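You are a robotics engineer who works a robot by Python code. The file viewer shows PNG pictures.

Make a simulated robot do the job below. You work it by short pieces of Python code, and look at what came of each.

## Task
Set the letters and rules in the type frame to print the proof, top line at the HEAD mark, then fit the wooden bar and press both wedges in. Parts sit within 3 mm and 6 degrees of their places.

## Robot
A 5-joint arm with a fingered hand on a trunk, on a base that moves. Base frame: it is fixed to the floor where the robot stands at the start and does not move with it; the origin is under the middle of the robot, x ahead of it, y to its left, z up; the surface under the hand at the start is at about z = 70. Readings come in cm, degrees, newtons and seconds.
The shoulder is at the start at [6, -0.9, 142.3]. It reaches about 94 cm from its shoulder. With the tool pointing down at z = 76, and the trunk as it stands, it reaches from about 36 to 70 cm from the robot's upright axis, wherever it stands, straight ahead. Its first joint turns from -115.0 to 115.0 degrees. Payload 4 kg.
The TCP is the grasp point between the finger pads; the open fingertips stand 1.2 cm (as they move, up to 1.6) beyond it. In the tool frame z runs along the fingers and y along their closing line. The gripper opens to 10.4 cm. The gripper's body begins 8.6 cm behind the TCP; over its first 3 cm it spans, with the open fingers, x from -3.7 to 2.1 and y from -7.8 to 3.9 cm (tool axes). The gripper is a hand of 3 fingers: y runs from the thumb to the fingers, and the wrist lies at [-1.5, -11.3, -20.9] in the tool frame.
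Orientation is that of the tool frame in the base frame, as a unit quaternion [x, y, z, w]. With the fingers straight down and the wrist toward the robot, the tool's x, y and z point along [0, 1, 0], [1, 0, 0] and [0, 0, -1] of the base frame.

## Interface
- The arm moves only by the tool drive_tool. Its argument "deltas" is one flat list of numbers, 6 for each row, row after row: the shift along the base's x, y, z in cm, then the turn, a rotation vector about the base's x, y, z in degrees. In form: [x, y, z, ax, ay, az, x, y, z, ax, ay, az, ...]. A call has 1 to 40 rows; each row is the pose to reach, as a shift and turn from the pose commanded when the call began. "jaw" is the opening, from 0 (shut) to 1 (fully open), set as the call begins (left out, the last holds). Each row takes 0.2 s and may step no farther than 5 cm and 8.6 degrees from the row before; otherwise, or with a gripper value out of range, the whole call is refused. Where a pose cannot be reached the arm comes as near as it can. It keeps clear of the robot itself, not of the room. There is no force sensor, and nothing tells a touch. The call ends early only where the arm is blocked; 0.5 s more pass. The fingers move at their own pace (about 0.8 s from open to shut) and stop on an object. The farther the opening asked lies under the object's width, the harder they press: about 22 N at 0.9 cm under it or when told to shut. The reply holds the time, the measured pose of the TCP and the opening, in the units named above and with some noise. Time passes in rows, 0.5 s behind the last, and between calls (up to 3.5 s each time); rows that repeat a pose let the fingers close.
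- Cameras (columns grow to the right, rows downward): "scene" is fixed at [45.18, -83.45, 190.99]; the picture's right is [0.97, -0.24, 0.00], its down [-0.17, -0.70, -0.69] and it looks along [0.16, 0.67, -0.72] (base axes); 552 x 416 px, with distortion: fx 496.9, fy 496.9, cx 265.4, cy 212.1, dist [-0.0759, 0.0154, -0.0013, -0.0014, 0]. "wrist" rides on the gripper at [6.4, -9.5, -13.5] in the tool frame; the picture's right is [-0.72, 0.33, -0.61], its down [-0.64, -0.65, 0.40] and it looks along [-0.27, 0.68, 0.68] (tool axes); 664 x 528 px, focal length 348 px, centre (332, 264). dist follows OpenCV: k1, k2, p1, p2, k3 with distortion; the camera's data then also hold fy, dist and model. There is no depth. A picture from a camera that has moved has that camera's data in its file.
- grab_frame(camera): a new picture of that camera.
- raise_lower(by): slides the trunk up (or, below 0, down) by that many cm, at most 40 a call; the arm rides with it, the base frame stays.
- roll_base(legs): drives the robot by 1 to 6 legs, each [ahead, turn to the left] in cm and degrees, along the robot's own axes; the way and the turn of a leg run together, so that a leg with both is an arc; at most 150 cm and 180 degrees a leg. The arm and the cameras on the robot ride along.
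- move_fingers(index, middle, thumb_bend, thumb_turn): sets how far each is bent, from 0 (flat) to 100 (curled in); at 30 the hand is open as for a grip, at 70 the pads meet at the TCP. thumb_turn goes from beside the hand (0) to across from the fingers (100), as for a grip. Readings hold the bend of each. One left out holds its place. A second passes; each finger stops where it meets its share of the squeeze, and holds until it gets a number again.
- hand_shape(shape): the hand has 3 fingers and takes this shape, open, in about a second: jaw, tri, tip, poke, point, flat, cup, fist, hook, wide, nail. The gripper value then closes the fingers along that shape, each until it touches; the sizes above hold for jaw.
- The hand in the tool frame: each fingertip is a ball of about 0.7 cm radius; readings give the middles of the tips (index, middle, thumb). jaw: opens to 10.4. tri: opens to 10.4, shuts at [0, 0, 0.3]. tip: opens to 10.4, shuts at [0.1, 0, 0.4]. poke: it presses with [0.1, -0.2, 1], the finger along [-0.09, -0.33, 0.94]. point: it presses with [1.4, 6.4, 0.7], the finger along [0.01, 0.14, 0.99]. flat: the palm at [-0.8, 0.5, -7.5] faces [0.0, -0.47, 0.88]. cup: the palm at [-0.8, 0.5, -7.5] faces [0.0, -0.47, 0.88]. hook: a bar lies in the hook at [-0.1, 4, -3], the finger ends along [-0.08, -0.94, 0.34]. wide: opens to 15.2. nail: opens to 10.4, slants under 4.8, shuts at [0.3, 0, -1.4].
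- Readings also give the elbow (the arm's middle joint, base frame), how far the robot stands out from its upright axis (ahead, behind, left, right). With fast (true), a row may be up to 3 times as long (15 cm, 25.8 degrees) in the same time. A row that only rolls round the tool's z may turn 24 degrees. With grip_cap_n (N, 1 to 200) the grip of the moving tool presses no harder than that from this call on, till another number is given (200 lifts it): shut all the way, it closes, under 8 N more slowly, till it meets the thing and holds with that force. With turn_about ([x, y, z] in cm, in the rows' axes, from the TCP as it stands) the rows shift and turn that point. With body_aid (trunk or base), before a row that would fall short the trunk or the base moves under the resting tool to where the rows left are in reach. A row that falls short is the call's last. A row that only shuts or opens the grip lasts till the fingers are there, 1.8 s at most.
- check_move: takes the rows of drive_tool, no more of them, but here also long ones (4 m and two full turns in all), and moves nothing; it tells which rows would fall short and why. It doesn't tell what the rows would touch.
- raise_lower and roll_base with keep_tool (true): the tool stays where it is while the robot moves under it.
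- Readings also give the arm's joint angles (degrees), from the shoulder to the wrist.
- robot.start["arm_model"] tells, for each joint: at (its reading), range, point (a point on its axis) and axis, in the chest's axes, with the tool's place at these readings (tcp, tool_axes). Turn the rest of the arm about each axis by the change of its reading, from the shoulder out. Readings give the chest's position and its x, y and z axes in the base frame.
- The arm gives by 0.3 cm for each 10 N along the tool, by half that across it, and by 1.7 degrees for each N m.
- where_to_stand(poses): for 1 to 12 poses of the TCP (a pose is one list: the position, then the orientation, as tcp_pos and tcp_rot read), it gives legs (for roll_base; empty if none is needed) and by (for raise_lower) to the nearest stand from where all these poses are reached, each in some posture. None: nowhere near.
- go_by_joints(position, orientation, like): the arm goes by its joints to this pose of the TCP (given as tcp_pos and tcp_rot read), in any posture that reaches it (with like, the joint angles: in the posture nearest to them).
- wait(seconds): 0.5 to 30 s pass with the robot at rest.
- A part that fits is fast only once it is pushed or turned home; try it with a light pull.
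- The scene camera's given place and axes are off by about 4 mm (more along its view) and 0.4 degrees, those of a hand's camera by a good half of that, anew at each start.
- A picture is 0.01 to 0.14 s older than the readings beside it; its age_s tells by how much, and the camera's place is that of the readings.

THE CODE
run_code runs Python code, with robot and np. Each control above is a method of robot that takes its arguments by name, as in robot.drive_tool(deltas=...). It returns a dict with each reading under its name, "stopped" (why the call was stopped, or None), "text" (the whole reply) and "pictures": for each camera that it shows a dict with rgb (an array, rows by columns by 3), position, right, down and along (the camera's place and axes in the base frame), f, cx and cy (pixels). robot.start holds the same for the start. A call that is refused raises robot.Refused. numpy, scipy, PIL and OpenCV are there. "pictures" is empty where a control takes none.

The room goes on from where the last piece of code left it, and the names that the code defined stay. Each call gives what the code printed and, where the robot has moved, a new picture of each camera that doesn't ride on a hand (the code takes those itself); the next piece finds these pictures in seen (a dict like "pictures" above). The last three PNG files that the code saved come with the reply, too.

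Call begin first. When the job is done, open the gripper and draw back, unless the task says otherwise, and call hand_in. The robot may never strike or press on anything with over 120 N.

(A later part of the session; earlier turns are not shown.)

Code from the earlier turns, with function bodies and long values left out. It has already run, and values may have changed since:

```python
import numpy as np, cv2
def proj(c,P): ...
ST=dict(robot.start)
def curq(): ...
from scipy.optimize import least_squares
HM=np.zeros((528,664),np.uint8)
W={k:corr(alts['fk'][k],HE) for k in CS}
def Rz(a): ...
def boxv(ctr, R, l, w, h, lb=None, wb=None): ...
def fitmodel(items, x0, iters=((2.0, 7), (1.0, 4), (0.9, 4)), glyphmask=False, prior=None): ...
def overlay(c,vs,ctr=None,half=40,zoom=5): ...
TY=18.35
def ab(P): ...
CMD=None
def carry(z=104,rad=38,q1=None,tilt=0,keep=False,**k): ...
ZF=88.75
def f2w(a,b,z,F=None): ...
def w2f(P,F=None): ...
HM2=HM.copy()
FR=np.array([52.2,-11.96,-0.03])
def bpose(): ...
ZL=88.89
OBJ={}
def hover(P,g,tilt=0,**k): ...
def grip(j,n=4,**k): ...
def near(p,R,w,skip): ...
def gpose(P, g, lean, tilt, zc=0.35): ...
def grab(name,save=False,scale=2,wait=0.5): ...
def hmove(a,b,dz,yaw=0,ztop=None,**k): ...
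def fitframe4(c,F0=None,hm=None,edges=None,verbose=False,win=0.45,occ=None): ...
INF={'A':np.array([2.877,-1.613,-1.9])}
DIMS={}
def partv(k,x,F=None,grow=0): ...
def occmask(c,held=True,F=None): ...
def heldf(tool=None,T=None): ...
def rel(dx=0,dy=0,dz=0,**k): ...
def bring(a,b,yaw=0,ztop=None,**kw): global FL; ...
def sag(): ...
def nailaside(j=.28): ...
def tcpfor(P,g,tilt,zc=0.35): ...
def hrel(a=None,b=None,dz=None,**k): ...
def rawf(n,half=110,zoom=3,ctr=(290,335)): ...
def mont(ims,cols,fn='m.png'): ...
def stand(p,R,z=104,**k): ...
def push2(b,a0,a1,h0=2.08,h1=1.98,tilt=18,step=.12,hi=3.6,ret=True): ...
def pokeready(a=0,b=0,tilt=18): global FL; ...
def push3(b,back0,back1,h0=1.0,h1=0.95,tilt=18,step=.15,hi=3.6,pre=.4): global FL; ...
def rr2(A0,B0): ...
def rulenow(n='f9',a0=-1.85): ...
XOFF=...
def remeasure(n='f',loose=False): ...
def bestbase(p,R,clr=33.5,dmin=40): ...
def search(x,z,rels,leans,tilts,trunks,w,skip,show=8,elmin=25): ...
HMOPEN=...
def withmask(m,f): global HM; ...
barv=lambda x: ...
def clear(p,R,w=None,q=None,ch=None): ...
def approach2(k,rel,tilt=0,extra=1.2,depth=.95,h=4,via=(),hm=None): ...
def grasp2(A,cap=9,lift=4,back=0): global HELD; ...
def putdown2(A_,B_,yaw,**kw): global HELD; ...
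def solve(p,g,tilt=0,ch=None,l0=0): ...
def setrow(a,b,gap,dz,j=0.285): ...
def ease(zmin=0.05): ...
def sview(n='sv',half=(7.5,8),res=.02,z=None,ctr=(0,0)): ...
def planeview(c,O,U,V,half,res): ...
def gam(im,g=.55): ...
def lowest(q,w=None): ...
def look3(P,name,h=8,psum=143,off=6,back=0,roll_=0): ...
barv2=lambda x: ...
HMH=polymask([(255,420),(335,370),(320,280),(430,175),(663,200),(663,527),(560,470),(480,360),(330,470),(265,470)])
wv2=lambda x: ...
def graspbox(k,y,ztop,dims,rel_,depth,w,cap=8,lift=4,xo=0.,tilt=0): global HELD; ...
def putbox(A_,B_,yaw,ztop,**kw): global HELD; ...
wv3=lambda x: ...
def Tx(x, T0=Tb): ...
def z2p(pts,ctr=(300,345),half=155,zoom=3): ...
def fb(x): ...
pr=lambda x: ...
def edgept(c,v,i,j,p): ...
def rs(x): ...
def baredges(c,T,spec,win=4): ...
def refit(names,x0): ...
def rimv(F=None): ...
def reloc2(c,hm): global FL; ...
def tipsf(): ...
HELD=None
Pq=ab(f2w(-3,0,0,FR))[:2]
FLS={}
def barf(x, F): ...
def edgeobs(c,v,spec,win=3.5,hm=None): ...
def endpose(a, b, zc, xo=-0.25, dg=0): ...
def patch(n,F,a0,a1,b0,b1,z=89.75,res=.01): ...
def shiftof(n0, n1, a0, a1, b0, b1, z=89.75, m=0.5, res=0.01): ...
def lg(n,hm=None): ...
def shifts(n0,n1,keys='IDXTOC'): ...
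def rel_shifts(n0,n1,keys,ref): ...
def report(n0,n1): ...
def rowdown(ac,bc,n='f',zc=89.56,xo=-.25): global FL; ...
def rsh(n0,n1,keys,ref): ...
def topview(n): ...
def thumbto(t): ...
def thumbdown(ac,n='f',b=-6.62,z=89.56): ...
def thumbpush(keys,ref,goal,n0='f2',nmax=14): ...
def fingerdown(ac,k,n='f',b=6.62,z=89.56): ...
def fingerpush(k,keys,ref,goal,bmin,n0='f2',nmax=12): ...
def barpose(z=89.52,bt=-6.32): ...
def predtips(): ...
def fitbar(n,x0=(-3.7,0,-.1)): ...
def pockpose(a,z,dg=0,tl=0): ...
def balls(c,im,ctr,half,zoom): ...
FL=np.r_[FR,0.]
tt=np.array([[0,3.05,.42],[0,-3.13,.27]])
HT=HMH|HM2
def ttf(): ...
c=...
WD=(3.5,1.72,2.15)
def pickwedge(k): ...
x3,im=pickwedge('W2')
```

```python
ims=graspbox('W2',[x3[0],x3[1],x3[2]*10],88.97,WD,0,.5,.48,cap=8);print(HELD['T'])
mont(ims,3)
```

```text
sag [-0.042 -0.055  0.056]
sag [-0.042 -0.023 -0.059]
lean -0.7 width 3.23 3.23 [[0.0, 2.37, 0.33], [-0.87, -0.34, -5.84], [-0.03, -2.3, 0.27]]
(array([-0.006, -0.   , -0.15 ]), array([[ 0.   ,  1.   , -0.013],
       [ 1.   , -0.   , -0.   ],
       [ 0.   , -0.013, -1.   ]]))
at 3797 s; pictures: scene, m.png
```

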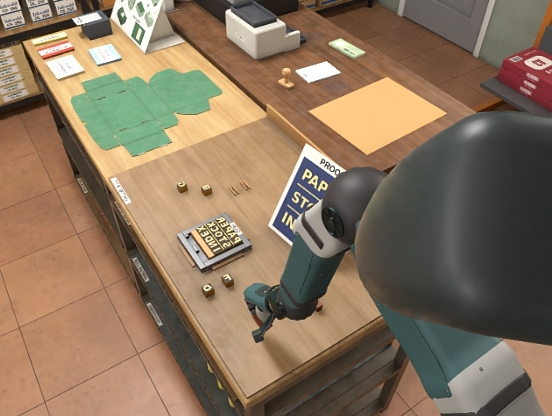

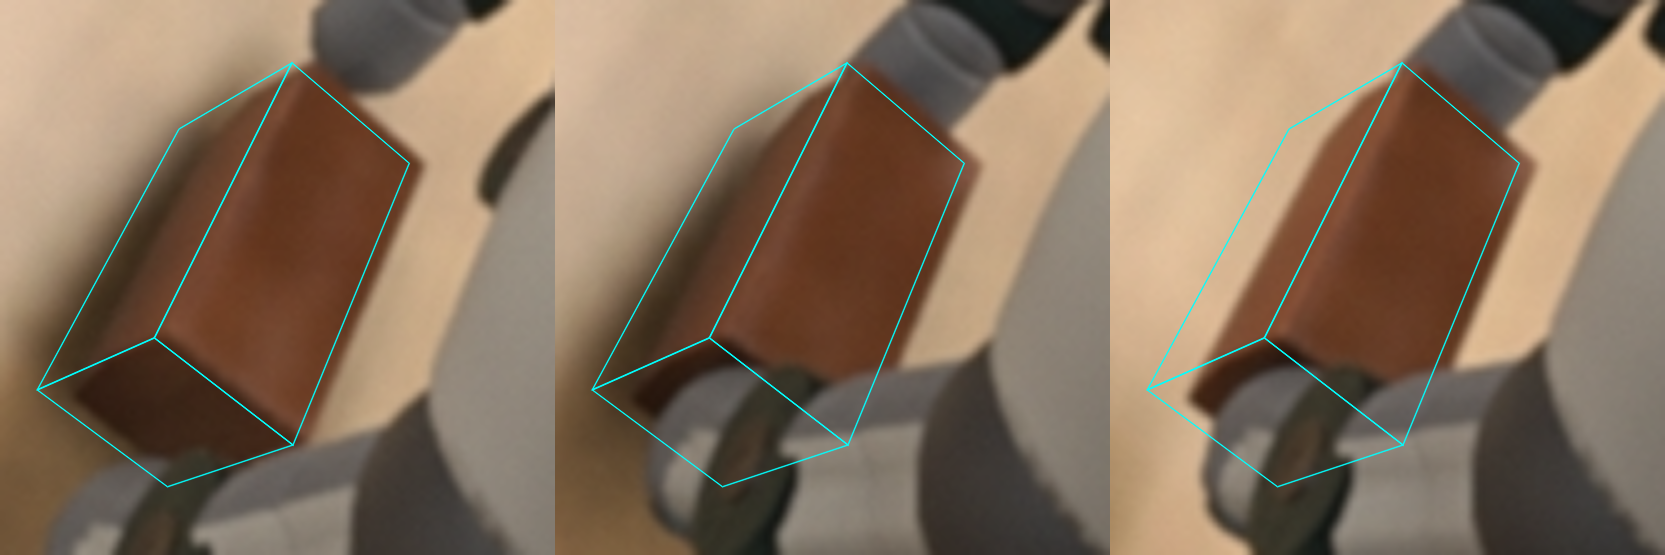

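```python
def wedgev(T,tool,l=3.5,wt=1.72,wb=1.15,h=2.2,h1=.88):
    p,R=tool;v=[[x,y*w/2,z] for w,z in((wb,-h),(wt,0),(wt,-h1)) for y in(-1,1) for x in(-l/2,l/2)]
    return p+R@T[0]+np.array(v)@(R@T[1]).T
WE=[(4,5),(6,7),(4,6),(5,7),(0,1),(2,3),(0,2),(1,3),(8,9),(10,11),(4,8),(5,9),(6,10),(7,11),(8,0),(9,1),(10,2),(11,3)]
def wdraw(c,v,ctr=(315,335),half=60,zoom=7,extra=[],edges=None):
    im=overlay(c,extra,ctr,half,zoom);px=(proj(c,v)-np.array(ctr)+half+.5)*zoom-.5
    for i,j in edges or [(4,5),(6,7),(4,6),(5,7),(2,3),(0,2),(6,10),(7,11),(10,2),(11,3),(4,8),(8,0)]:cv2.line(im,tuple(np.round(px[i]*8).astype(int)),tuple(np.round(px[j]*8).astype(int)),(0,255,0),1,cv2.LINE_AA,3)
    return im
Tw0=HELD['T']
def wfit(n,x0,spec,T0,free=False,win=4):
    c=W[n];x=np.array(x0,float)
    for it in range(3):
        mk=lambda x:wedgev(Tx(x[:6],T0),c['tool'],*x[6:9])
        ob=edgeobs(c,mk(x),spec,win=win if it==0 else 2.5)
        k=.3 if free else 1
        s=least_squares(lambda y:np.r_[[edgept(c,mk(y),*o[0],o[1]) for o in ob],(y[2]-x0[2])/.06,y[3]/.08,y[4]/.3,(y[6:9]-x0[6:9])/.03*k],x,loss='soft_l1',f_scale=.5);x=s.x
    print(x,np.round(s.fun[:-6],1));return x
SPW=[((4,5),[.35,.5,.65,.8,.92]),((5,7),[.2,.5,.8]),((2,3),[.1,.3,.5,.7,.9]),((10,2),[.3,.6]),((4,6),[.88]),((0,2),[.85])]
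xw=wfit('g2',np.array([-.13,0,0,0,0,0,3.5,1.72,1.15]),SPW,Tw0,free=True)
mont([wdraw(W[n],wedgev(Tx(xw[:6],Tw0),W[n]['tool'],*xw[6:9])) for n in('g0','g2')],2)
```

```text
[-0.102  0.16  -0.001 -0.025 -0.107  0.095  3.513  1.859  1.13 ] [ 0.2  0.1  0.  -0.1  0.  -0.1  0.1  0.1  0.5  0.2  0.  -0.1 -0.1  0.8  0.1 -0.9  0.4]
at 3797 s; pictures: m.png
```

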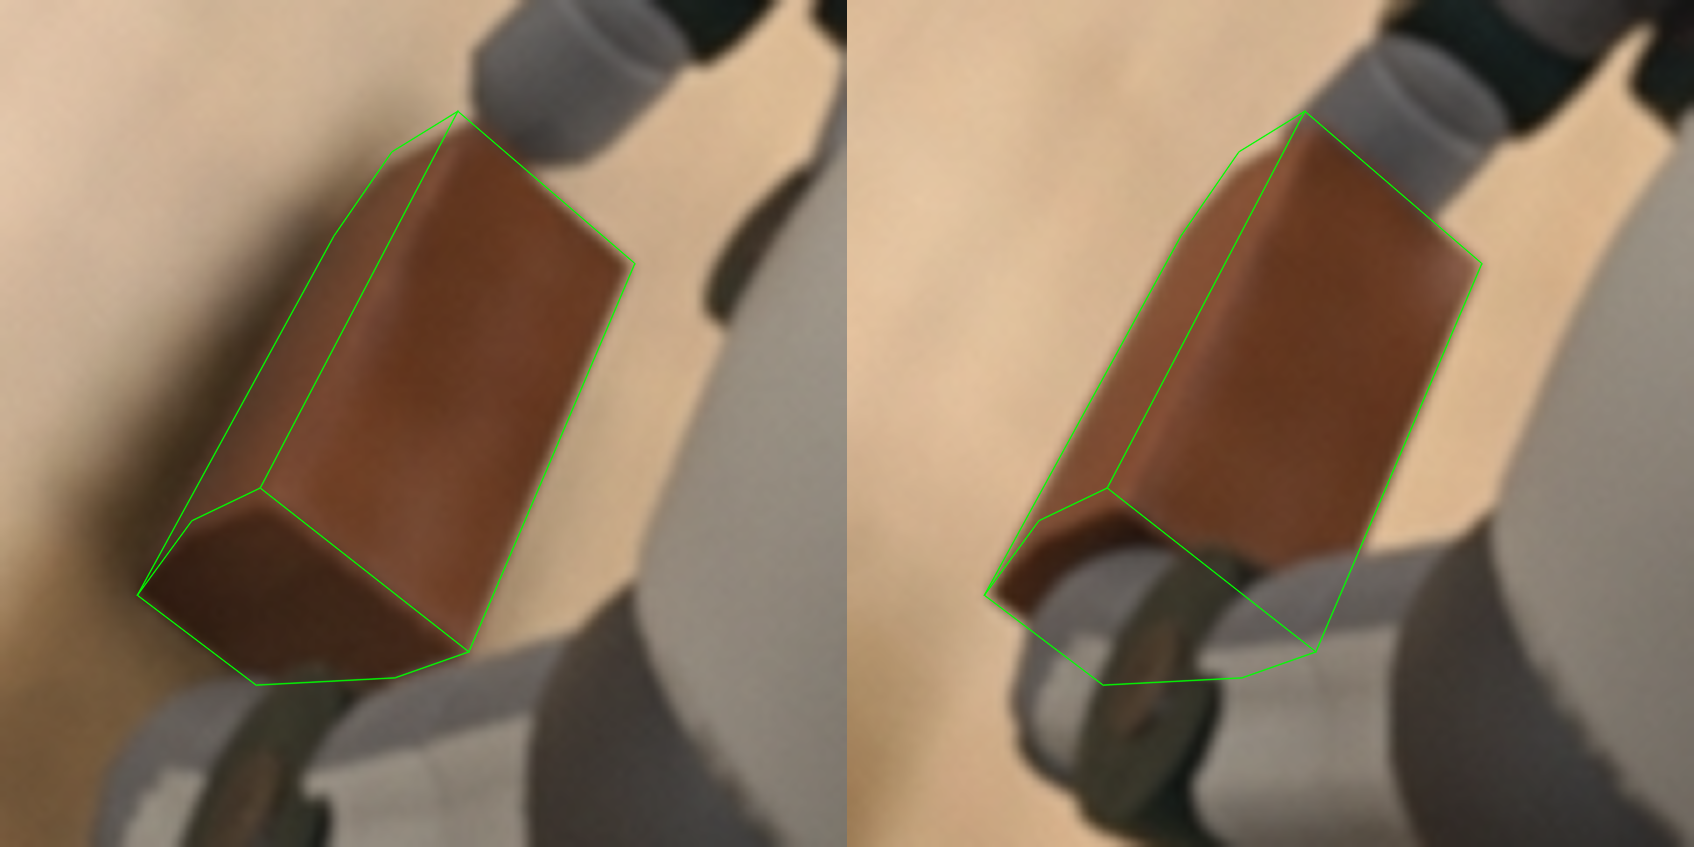

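```python
SPW0=[((4,5),[.1,.3,.5,.7,.9]),((5,7),[.15,.35,.5]),((4,6),[.2,.5,.8]),((6,10),[.3,.7]),((10,2),[.3,.6]),((0,2),[.6,.8]),((7,11),[.6,.8]),((6,7),[.8,.9])]
xw=wfit('g0',np.array([-.13,0.05,0,0,0,0,3.5,1.72,1.15]),SPW0,Tw0,free=True)
mont([wdraw(W[n],wedgev(Tx(xw[:6],Tw0),W[n]['tool'],*xw[6:9])) for n in('g0','g2')],2)
```

```text
[-0.151  0.134 -0.001 -0.051  0.085  0.085  3.513  1.746  1.177] [ 0.2  0.1 -0.   0.  -0.   0.1  0.   0.   0.1 -0.3 -0.8 -0.2 -0.1  0.5  0.3  0.2  0.3 -0.1 -0.1  0.8 -2. ]
at 3797 s; pictures: m.png
```

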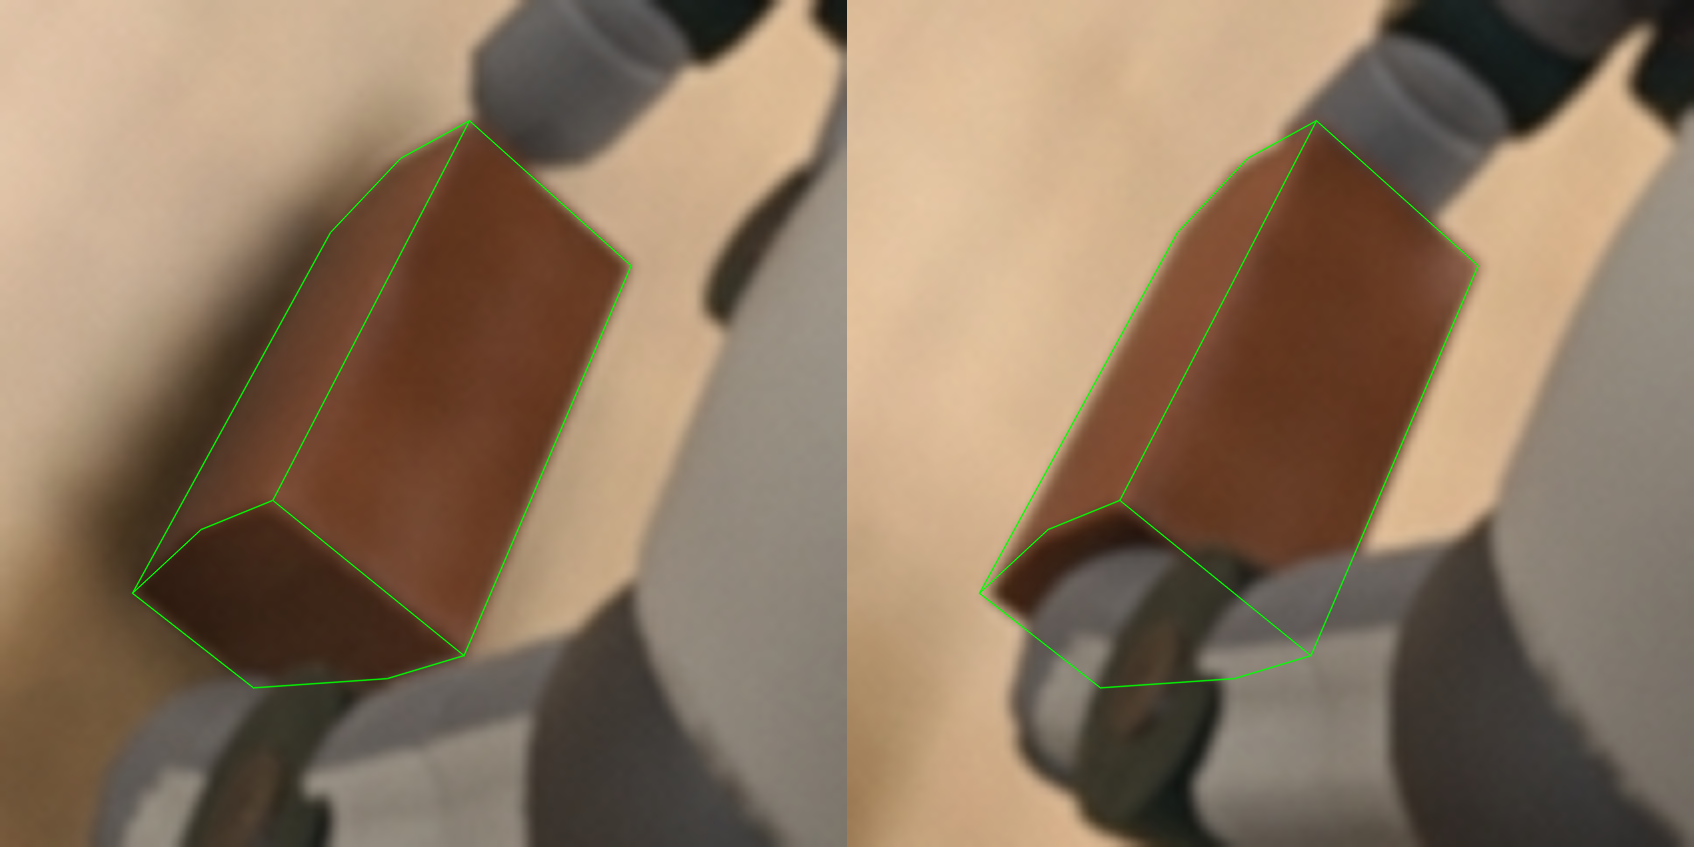

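```python
xw=np.array([-.125,.07,-.06,0,0,.05,3.5,1.74,1.15]);HELD['T']=Tx(xw[:6],Tw0);HELD['dims']=(3.5,1.74,2.2)
rel(dz=5,step=1.2)
bring(-5.23,2.99,yaw=90,dmax=64);print(bpose(),curq(),ST['fingertips'])
HT=HMH|HM2
c=lg('w0',HT);print(heldf())
def pocketv(s,F=None):
    F=FL if F is None else F;return boxv(f2w(-5.6,s*3.0,ZF+F[3],F),Rz(F[2]+TY),1.1,3.8,.001)
def wshow(n,s,half=100,zoom=4,ctr=(290,340)):
    c=W[n];return wdraw(c,wedgev(HELD['T'],c['tool'],*xw[6:9]),ctr,half,zoom,extra=[pocketv(s),partv('BAR',INF['BAR'])])
mont([rawf('w0',100,4,(290,340)),wshow('w0',1)],2)
```

```text
stand [ 0.12 63.13]
lean -0.7 picked with -0.7
[ 47.58  -89.547  89.944] [ 0.5 78.8 52.2 12.2 -1.3] [[0.0, 2.37, 0.33], [-0.87, -0.34, -5.84], [-0.03, -2.3, 0.27]]
rejected
w0 (array([-0.15, -0.71,  0.4 ,  0.82]), (25, 2, 0.004)) [-0.006  0.076  0.112]
[-5.23   2.99  93.62  90.03   0.026]
at 3809 s; pictures: scene, m.png
```

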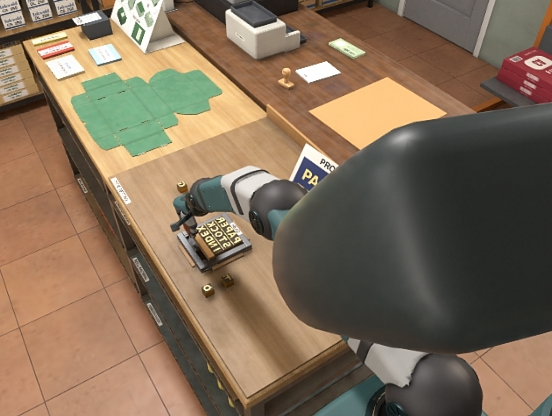

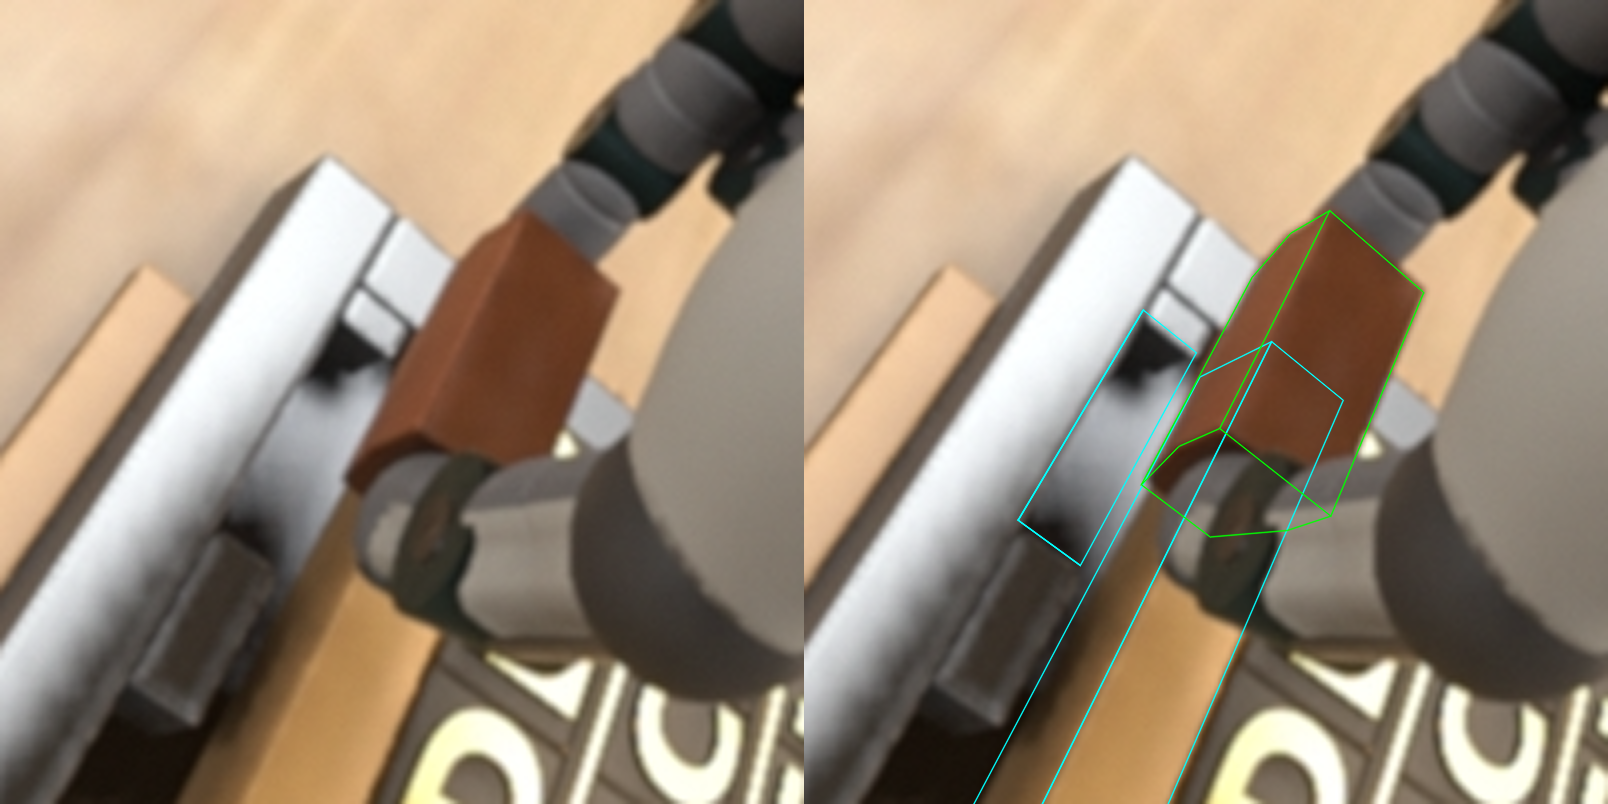

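```python
HMW=np.zeros(HM.shape,np.uint8)
poly=[(505,205),(520,205),(560,150),(610,70),(690,-10),(900,-300),(2400,-1400),(2400,700),(1000,640),(800,660),(700,712),(620,695),(590,655),(500,665),(385,615),(345,560),(335,470),(450,250)]
cv2.fillPoly(HMW,[np.round(z2p(poly,(290,340),100,4)).astype(np.int32)],255)
FEW=[('a',-7.66,-7,7),('b',7.14,-7.5,7.5),('b',-7.14,-7.5,7.5),('b',5.63,-4.9,6),('b',-5.63,-4.9,6),('a',-6.18,1.3,4.7),('a',-6.18,-4.7,-1.3),('a',7.66,-7,7)]+[('b',v,lo,hi) for v in(1.1,-1.1,4.88,-4.92) for lo,hi in((-6.0,-5.6),(-5.6,-5.2))]
def lw(n,do=True,verbose=False):
    global FL
    c=grab(n) if do else W[n];F,info=fitframe4(c,hm=HMW,occ=occmask(c,F=np.r_[FR,0]),edges=FEW,verbose=verbose,win=.35);d=F-np.r_[FR,0]
    if info and info[0]>=4 and info[1]>=4 and np.abs(d[[0,1,3]]).max()<.5 and abs(d[2])<1.2:FL=F
    else:print('rejected')
    FLS[n]=FL.copy();print(n,np.round(d,2),info,'sag',np.round(sag(),2),'held',np.round(heldf(),2) if HELD else None);return c
c=lw('w0',False,True)
im=c['rgb'].copy();im[HMW>0]//=2
mont([cv2.resize(im,None,fx=1.5,fy=1.5),wshow('w0',1)],2)
```

```text
{0: (-0.0, 17), 1: (-0.02, 2), 5: (-0.05, 4), 6: (0.1, 4), 8: (0.04, 1), 9: (0.05, 1), 10: (-0.04, 1), 11: (-0.04, 1), 12: (0.04, 1), 14: (0.0, 1), 15: (0.01, 1)}
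w0 [ 0.06  0.02  0.41 -0.14] (25, 9, 0.008) sag [-0.01  0.08  0.11] held [-5.27  3.01 93.76 89.62  0.03]
at 3809 s; pictures: m.png
```

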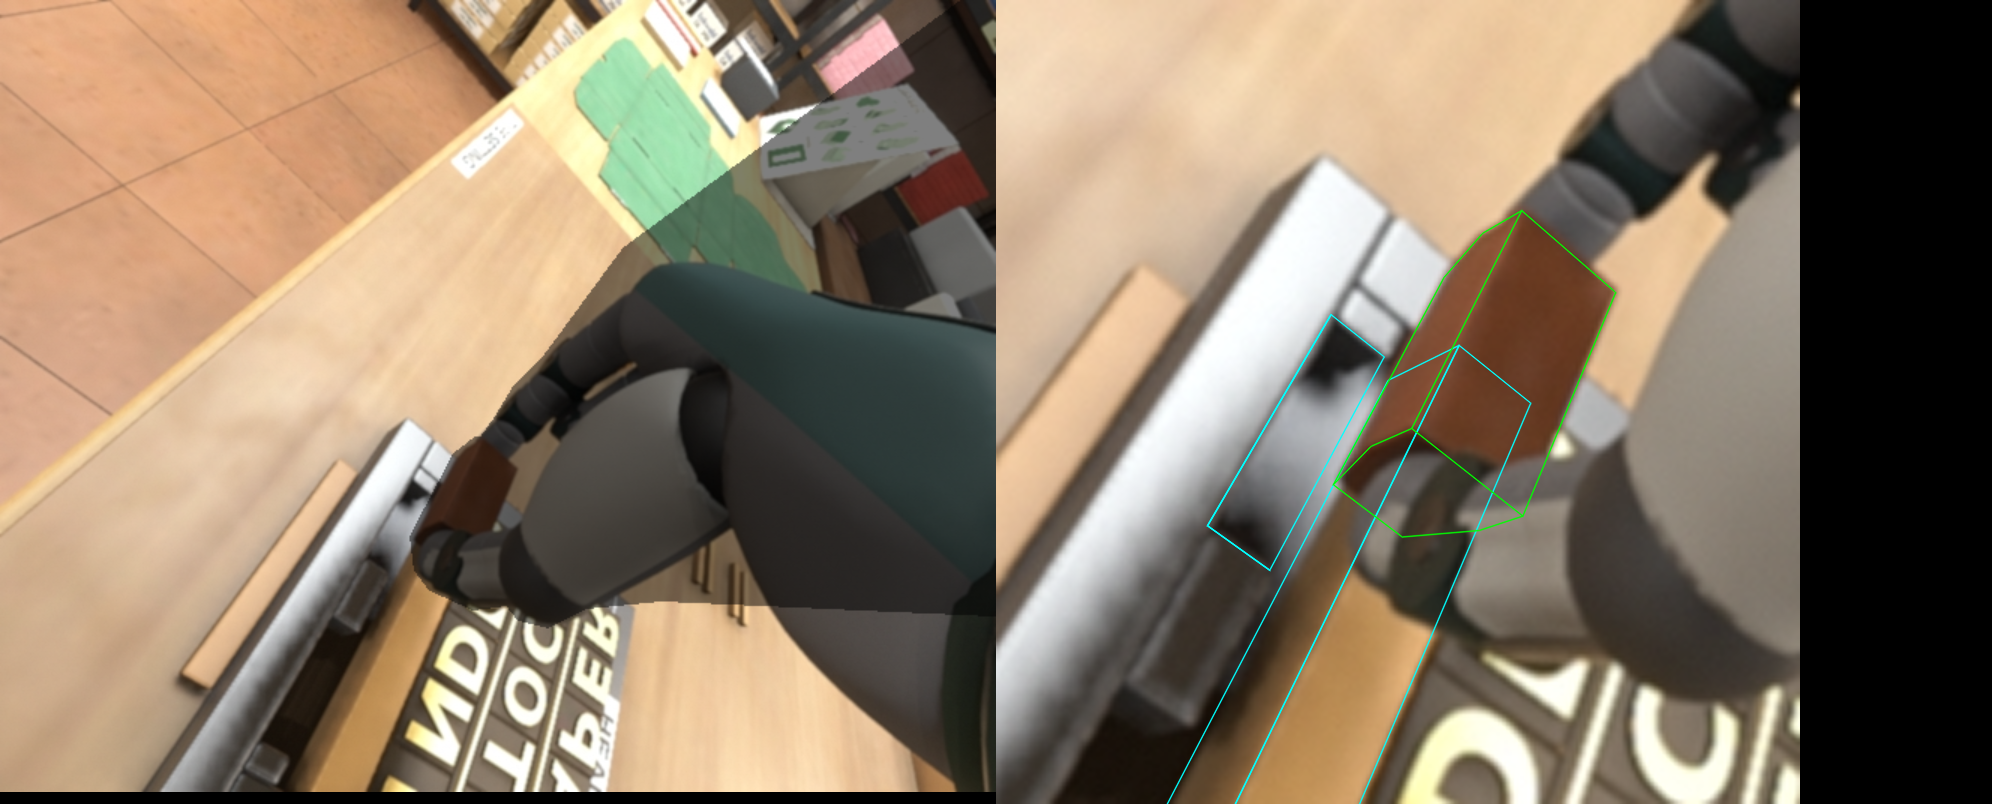

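```python
hmove(-5.23,2.99,2.4,yaw=90,step=.4);c=lw('w1')
hrel(a=-5.23,b=2.99,dz=1.55,step=.2);c=lw('w2')
mont([rawf('w2',80,5,(290,340)),wshow('w2',1,80,5)],2)
```

```text
w1 [ 0.09 -0.02  0.41 -0.09] (21, 6, 0.006) sag [-0.01  0.04  0.  ] held [-5.27  3.03 91.96 90.    0.31]
w2 [ 0.17 -0.08  0.41 -0.15] (21, 6, 0.006) sag [-0.04  0.1   0.02] held [-5.3   3.06 91.24 90.    0.33]
at 3812 s; pictures: scene, m.png
```

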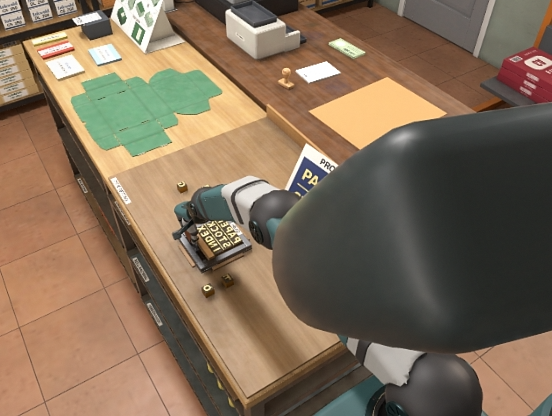

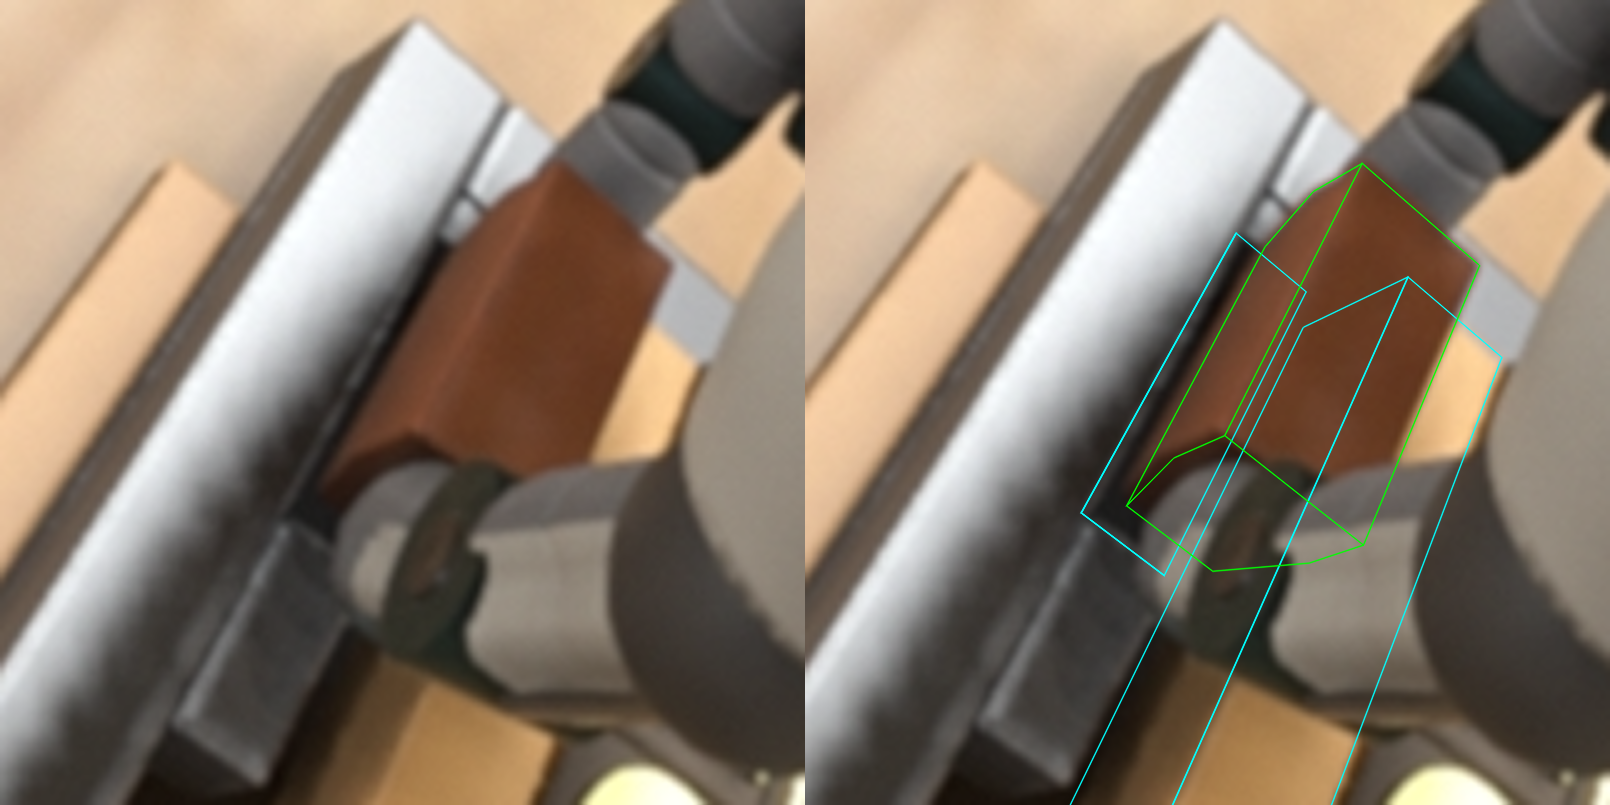

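```python
hrel(a=-5.24,b=2.96,dz=1.42,step=.08);c=lw('w3');ims=[wshow('w3',1,60,5)]
hrel(a=-5.24,b=2.97,dz=1.1,step=.08);c=lw('w4');ims.append(wshow('w4',1,60,5));print(ST['fingertips'])
hrel(a=-5.23,dz=.8,step=.08);c=lw('w5');ims.append(wshow('w5',1,60,5));print(ST['fingertips'])
mont(ims,3)
```

```text
w3 [ 0.17 -0.14  0.43 -0.11] (21, 6, 0.005) sag [-0.11  0.16 -0.01] held [-5.24  3.02 90.99 89.98  0.37]
w4 [ 0.15 -0.06  0.44 -0.16] (21, 6, 0.005) sag [-0.11  0.1   0.05] held [-5.22  2.9  90.77 89.97  0.37]
[[0.0, 2.37, 0.33], [-0.87, -0.34, -5.84], [-0.07, -2.34, 0.31]]
w5 [ 0.2   0.03  0.46 -0.12] (21, 4, 0.005) sag [-0.1  -0.    0.02] held [-5.28  2.81 90.38 89.95  0.37]
[[0.0, 2.37, 0.33], [-0.87, -0.34, -5.84], [-0.1, -2.24, 0.19]]
at 3818 s; pictures: scene, m.png
```

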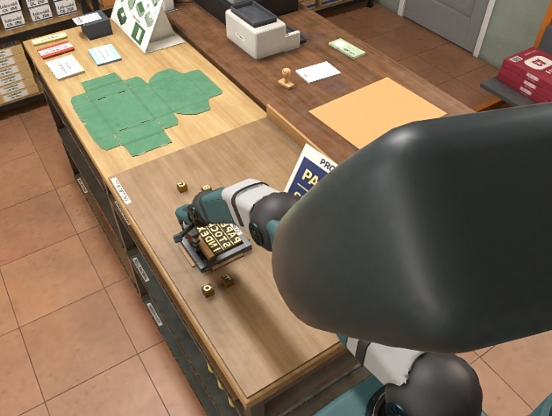

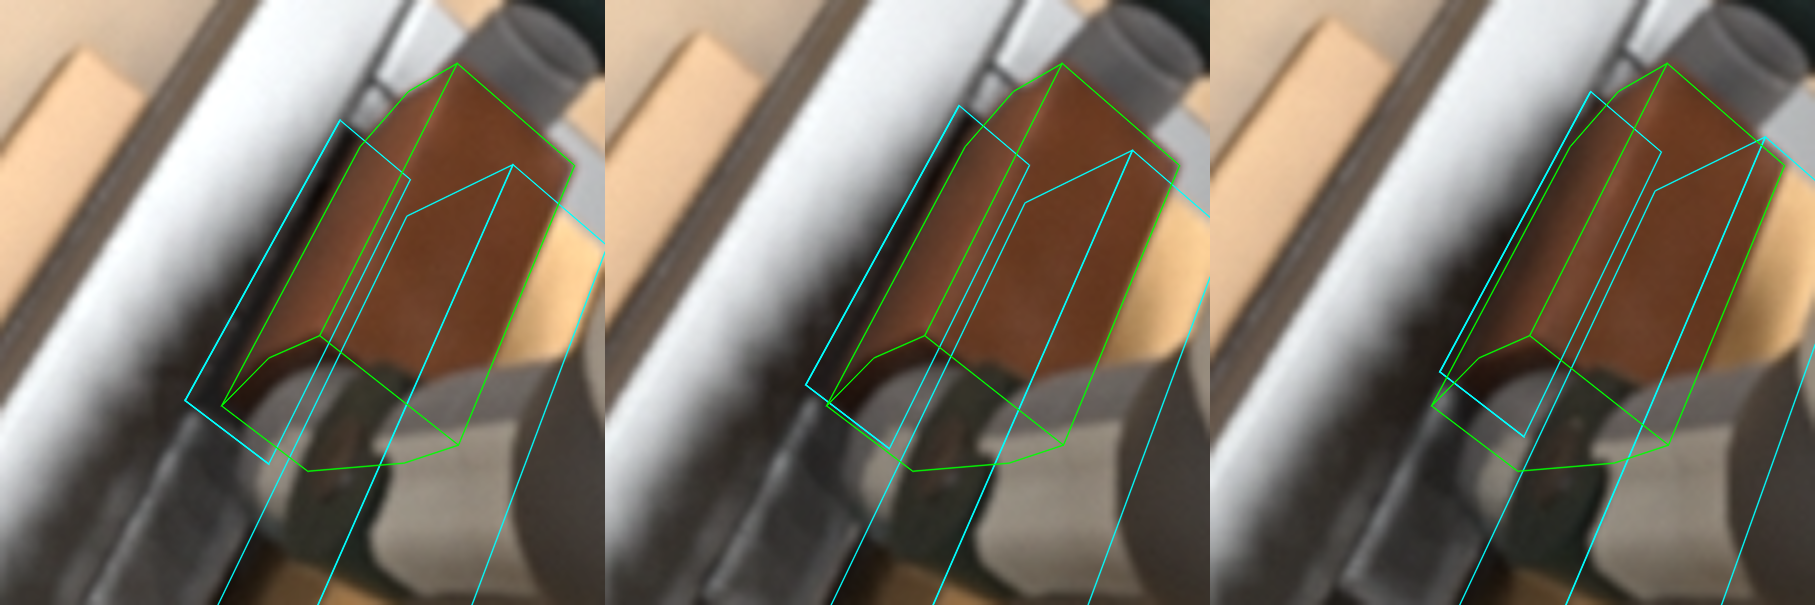

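```python
hrel(a=-5.23,b=2.95,dz=.72,step=.06);c=lw('w6');ims=[wshow('w6',1,60,5)];print(ST['fingertips'])
hrel(dz=.52,step=.06);c=lw('w7');ims.append(wshow('w7',1,60,5));print(ST['fingertips'])
hrel(dz=.36,step=.06);c=lw('w8');ims.append(wshow('w8',1,60,5));print(ST['fingertips'])
mont(ims,3)
```

```text
w6 [ 0.28  0.08  0.42 -0.13] (21, 4, 0.006) sag [-0.15 -0.03  0.03] held [-5.31  2.9  90.35 89.99  0.39]
[[0.0, 2.37, 0.33], [-0.87, -0.34, -5.84], [-0.1, -2.24, 0.19]]
w7 [ 0.24  0.1   0.44 -0.34] (21, 6, 0.006) sag [-0.15 -0.03  0.18] held [-5.27  2.87 90.35 89.97  0.39]
[[0.0, 2.37, 0.33], [-0.87, -0.34, -5.84], [-0.08, -2.31, 0.29]]
note: w8 reading - command [-0.153  0.109  0.486] [-0.054  0.057  0.552]
w8 [ 0.04 -0.06  0.41  0.1 ] (21, 4, 0.005) sag [-0.15  0.11  0.49] held [-5.07  3.03 89.54 90.    0.39]
[[0.0, 2.37, 0.33], [-0.87, -0.34, -5.84], [-0.08, -2.31, 0.29]]
at 3823 s; pictures: scene, m.png
```

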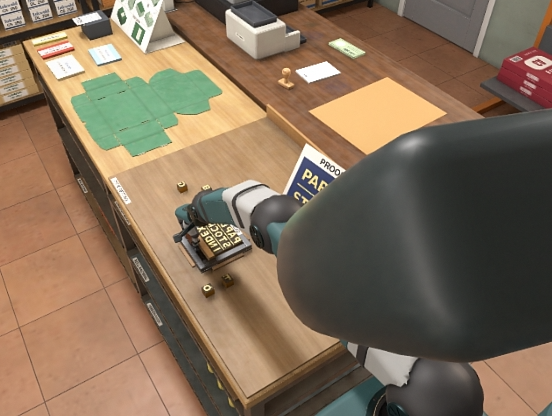

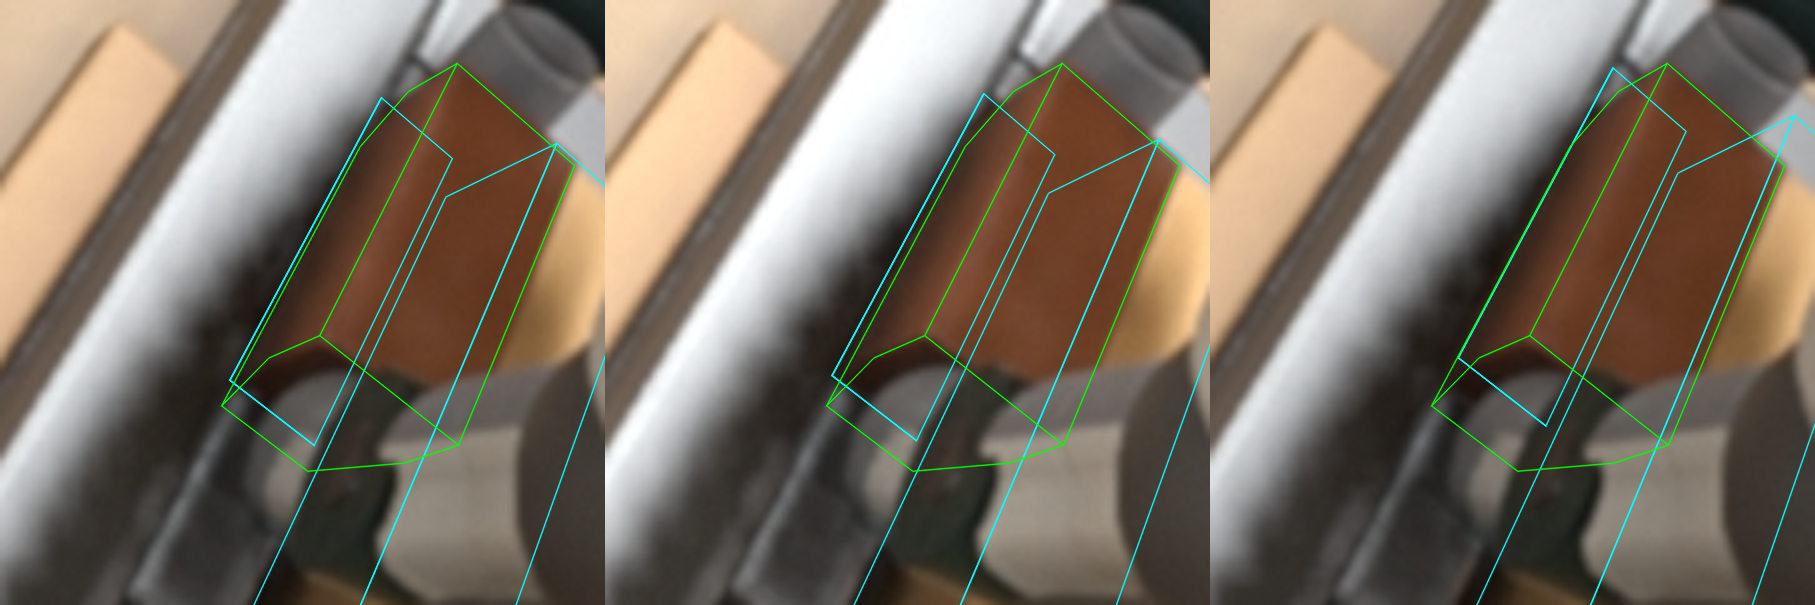

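```python
rel(dx=.08,dz=.4,step=.08);c=lw('w9');ims=[wshow('w9',1,60,5)]
grip(.46,n=6);c=lw('w10');ims.append(wshow('w10',1,60,5));print(ST['fingertips']);Tw=HELD['T'];HELD=None;OBJ.pop('W2',None)
rel(dz=2,step=.4);c=lw('w11');ims.append(rawf('w11',60,5,(270,340)));mont(ims,3,'m2.png')
DIMS['W2']=(1.74,3.5,2.2,90.3);INF['W2']=np.array([-5.25,2.97,0])
def topview(n,rep=True):
    rel(dz=5,step=1.5);grip(1,n=3)
    c=look3(Pq,n,h=10,psum=158,off=5,back=3);print(reloc2(c,HMOPEN));FLS[n]=FL.copy()
    if rep:report('v9',n)
    mont([sview(n,half=(7.5,8),res=.0175),rawf(n,150,3,(230,300))],2)
topview('v10')
```

```text
w9 [ 0.17  0.15  0.45 -0.31] (21, 6, 0.005) sag [-0.1  -0.07  0.19] held [-5.12  2.83 90.35 89.96  0.44]
w10 [ 0.11  0.17  0.51 -0.31] (21, 6, 0.006) sag [ 0.03 -0.11  0.17] held [-5.05  2.8  90.35 89.91  0.44]
[[0.05, 3.27, 0.4], [-0.87, -0.48, -4.67], [-0.03, -3.3, 0.3]]
w11 [ 0.2   0.15  0.45 -0.09] (25, 10, 0.008) sag [-0.1  -0.12 -0.06] held None
v10 [ 47.491 -19.92  112.25 ] 7.6
(array([ 0.11, -0.01,  0.03, -0.18]), (22, 27, 0.008))
da
 [[0.06 0.07 0.08 0.08 0.09]
 [0.05 0.06 0.06 0.06 0.06]
 [0.07 0.06 0.05 0.04 0.04]] 
db
 [[ 0.02  0.02  0.02  0.01 -0.01]
 [ 0.02  0.02  0.01 -0.   -0.01]
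 [ 0.04  0.03  0.02  0.01 -0.01]]
rules [[0.06, 0.03, 0.9], [0.06, 0.04, 0.84], [0.05, 0.04, 0.93], [0.05, -0.04, 0.93]]
lug [-0.   -0.    0.65] bar [0.08 0.04 0.79] [-0.11 -0.02  0.88]
at 3840 s; pictures: scene, m2.png, m.png
```

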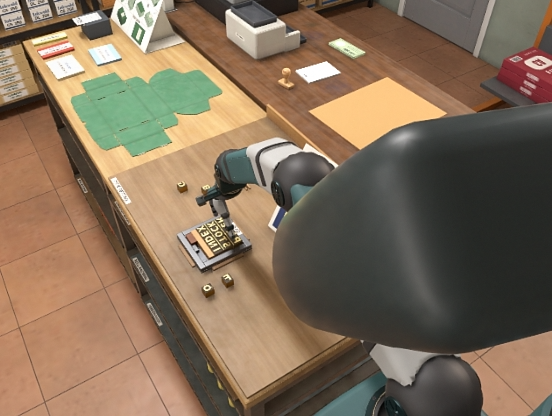

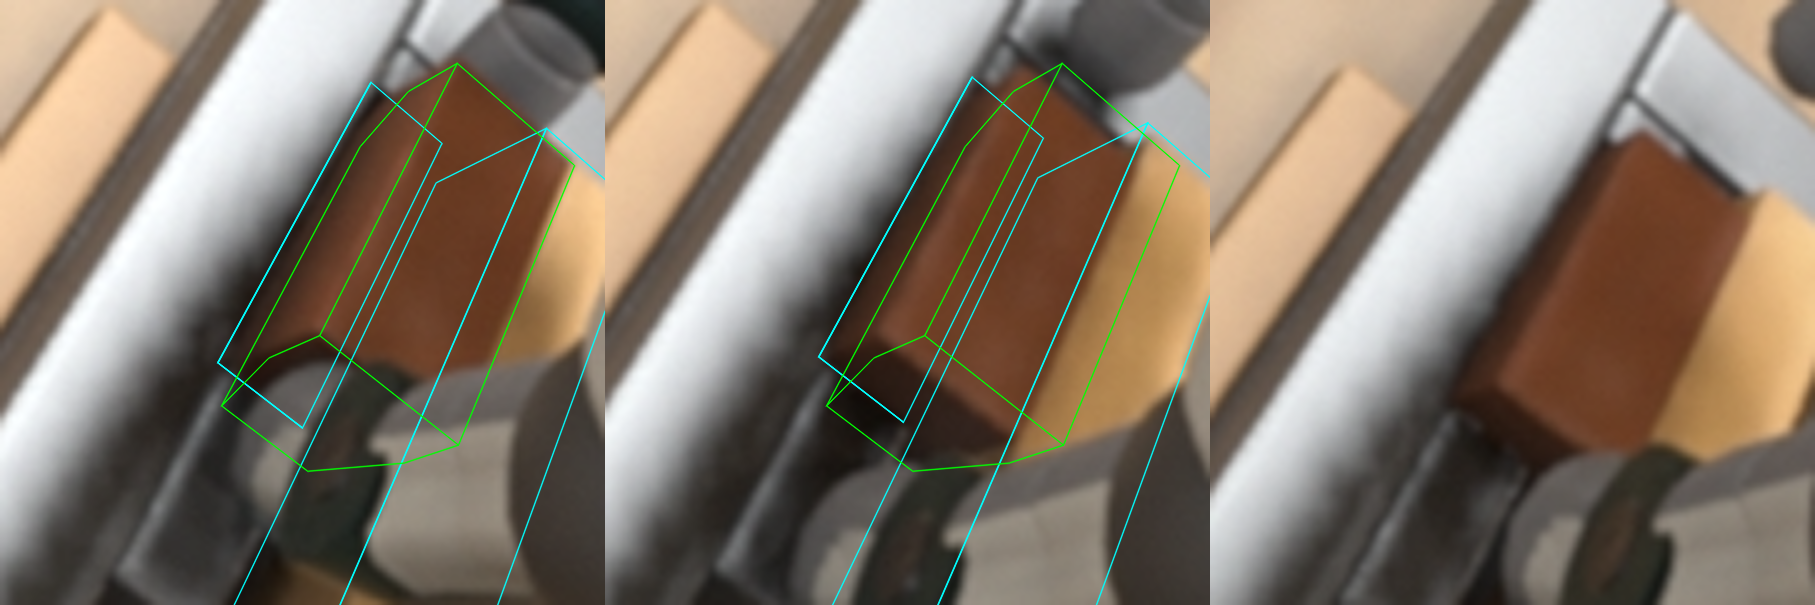

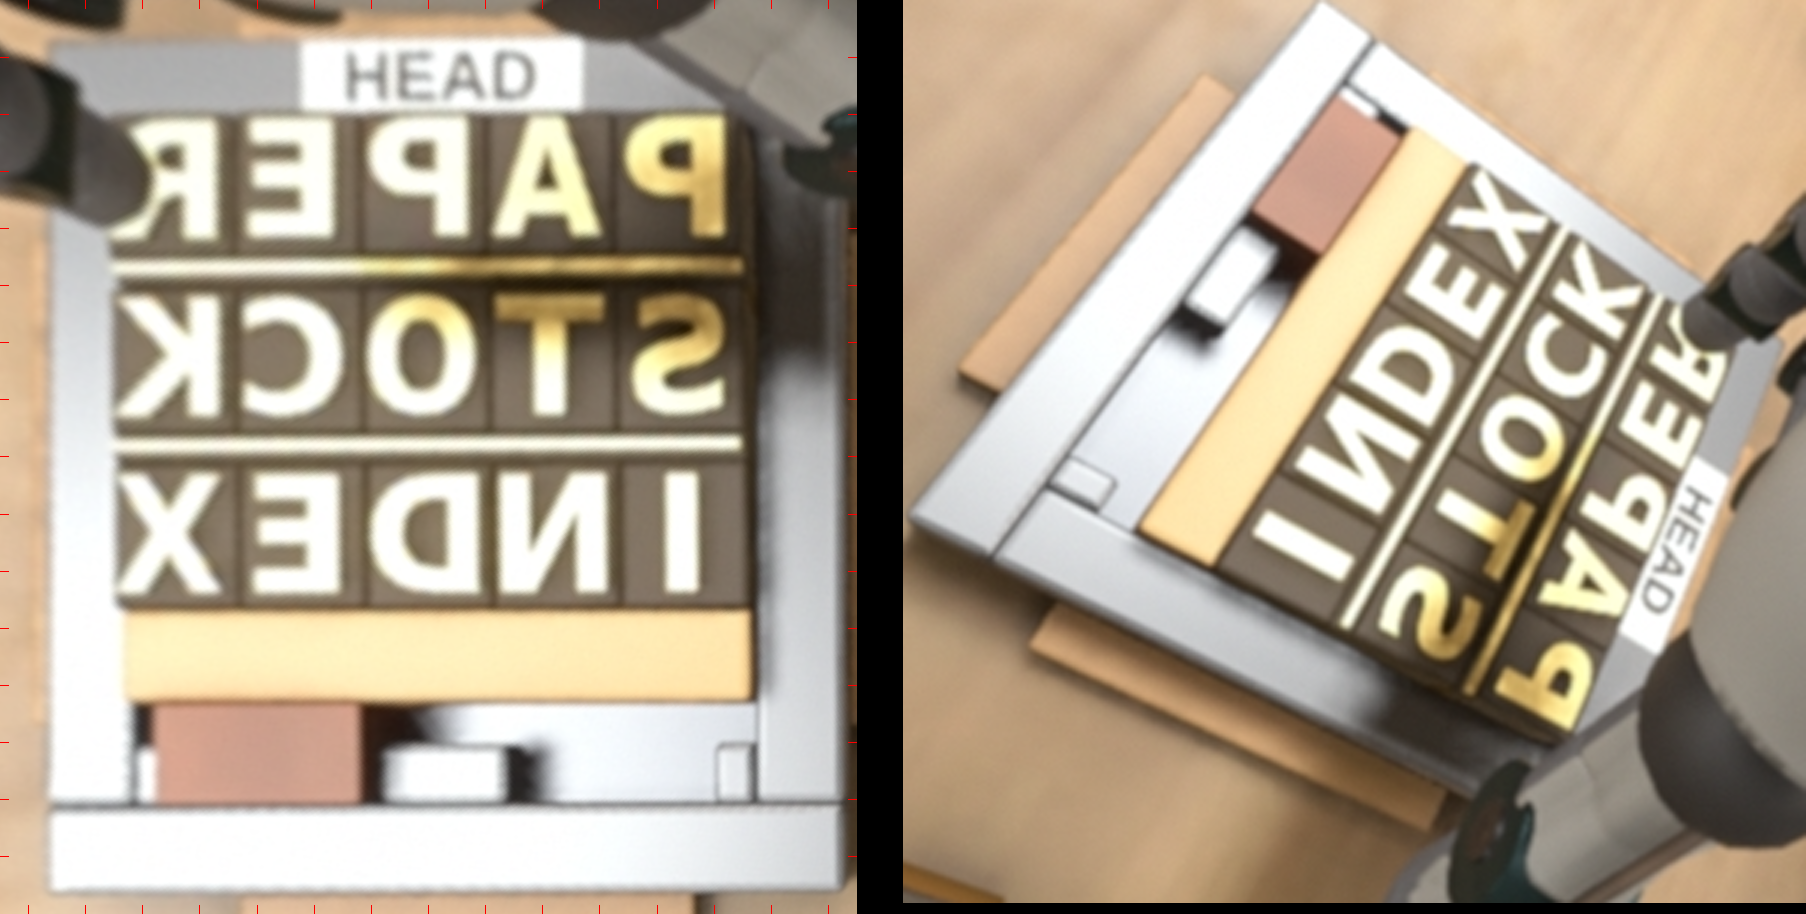

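```python
def wedgef(x,F):
    return boxv(f2w(x[0],x[1],x[2]+F[3],F),Rz(90+x[3]*10+F[2]+TY),x[4],x[5],.88)
TOPW=[((4,5),[.2,.4,.6,.8]),((6,7),[.2,.4,.6,.8]),((4,6),[.3,.5,.7]),((5,7),[.3,.5,.7])]
def fitw(ns,x0,hms={}):
    x=np.array(x0,float)
    for it in range(4):
        ob=[(n,o) for n in ns for o in edgeobs(W[n],wedgef(x,FLS[n]),TOPW,hm=hms.get(n,HMOPEN),win=4 if it==0 else 2.5)]
        s=least_squares(lambda y:np.r_[[edgept(W[n],wedgef(y,FLS[n]),*o[0],o[1]) for n,o in ob],(y[4]-3.53)/.1,(y[5]-1.75)/.1],x,loss='soft_l1',f_scale=.4);x=s.x
    print(np.round(x,2),np.median(np.abs(s.fun)));return x
c=look3(ab(f2w(-5.2,1,0,FR))[:2],'u1',h=8,psum=135,off=1,back=7);print(reloc2(c,HMOPEN));FLS['u1']=FL.copy()
c=look3(ab(f2w(-5.2,1,0,FR))[:2],'u2',h=8,psum=140,off=14,back=2);print(reloc2(c,HMOPEN));FLS['u2']=FL.copy()
xW2=fitw(['v10','u1','u2'],[-5.22,2.93,89.8,0,3.53,1.75])
mont([overlay(W[n],[wedgef(xW2,FLS[n])],None,60,5) for n in('v10','u1','u2','w11','w10')],3)
```

```text
u1 [ 41.712 -28.971 106.833] 6.2
(array([ 0.09, -0.05,  0.27,  0.07]), (26, 11, 0.01))
u2 [ 53.041 -21.478 107.764] 6.2
(array([0.14, 0.03, 0.1 , 0.05]), (21, 31, 0.027))
[-5.2   3.18 89.53 -0.    3.83  1.9 ] 0.43231703882510836
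at 3847 s; pictures: scene, m.png
```

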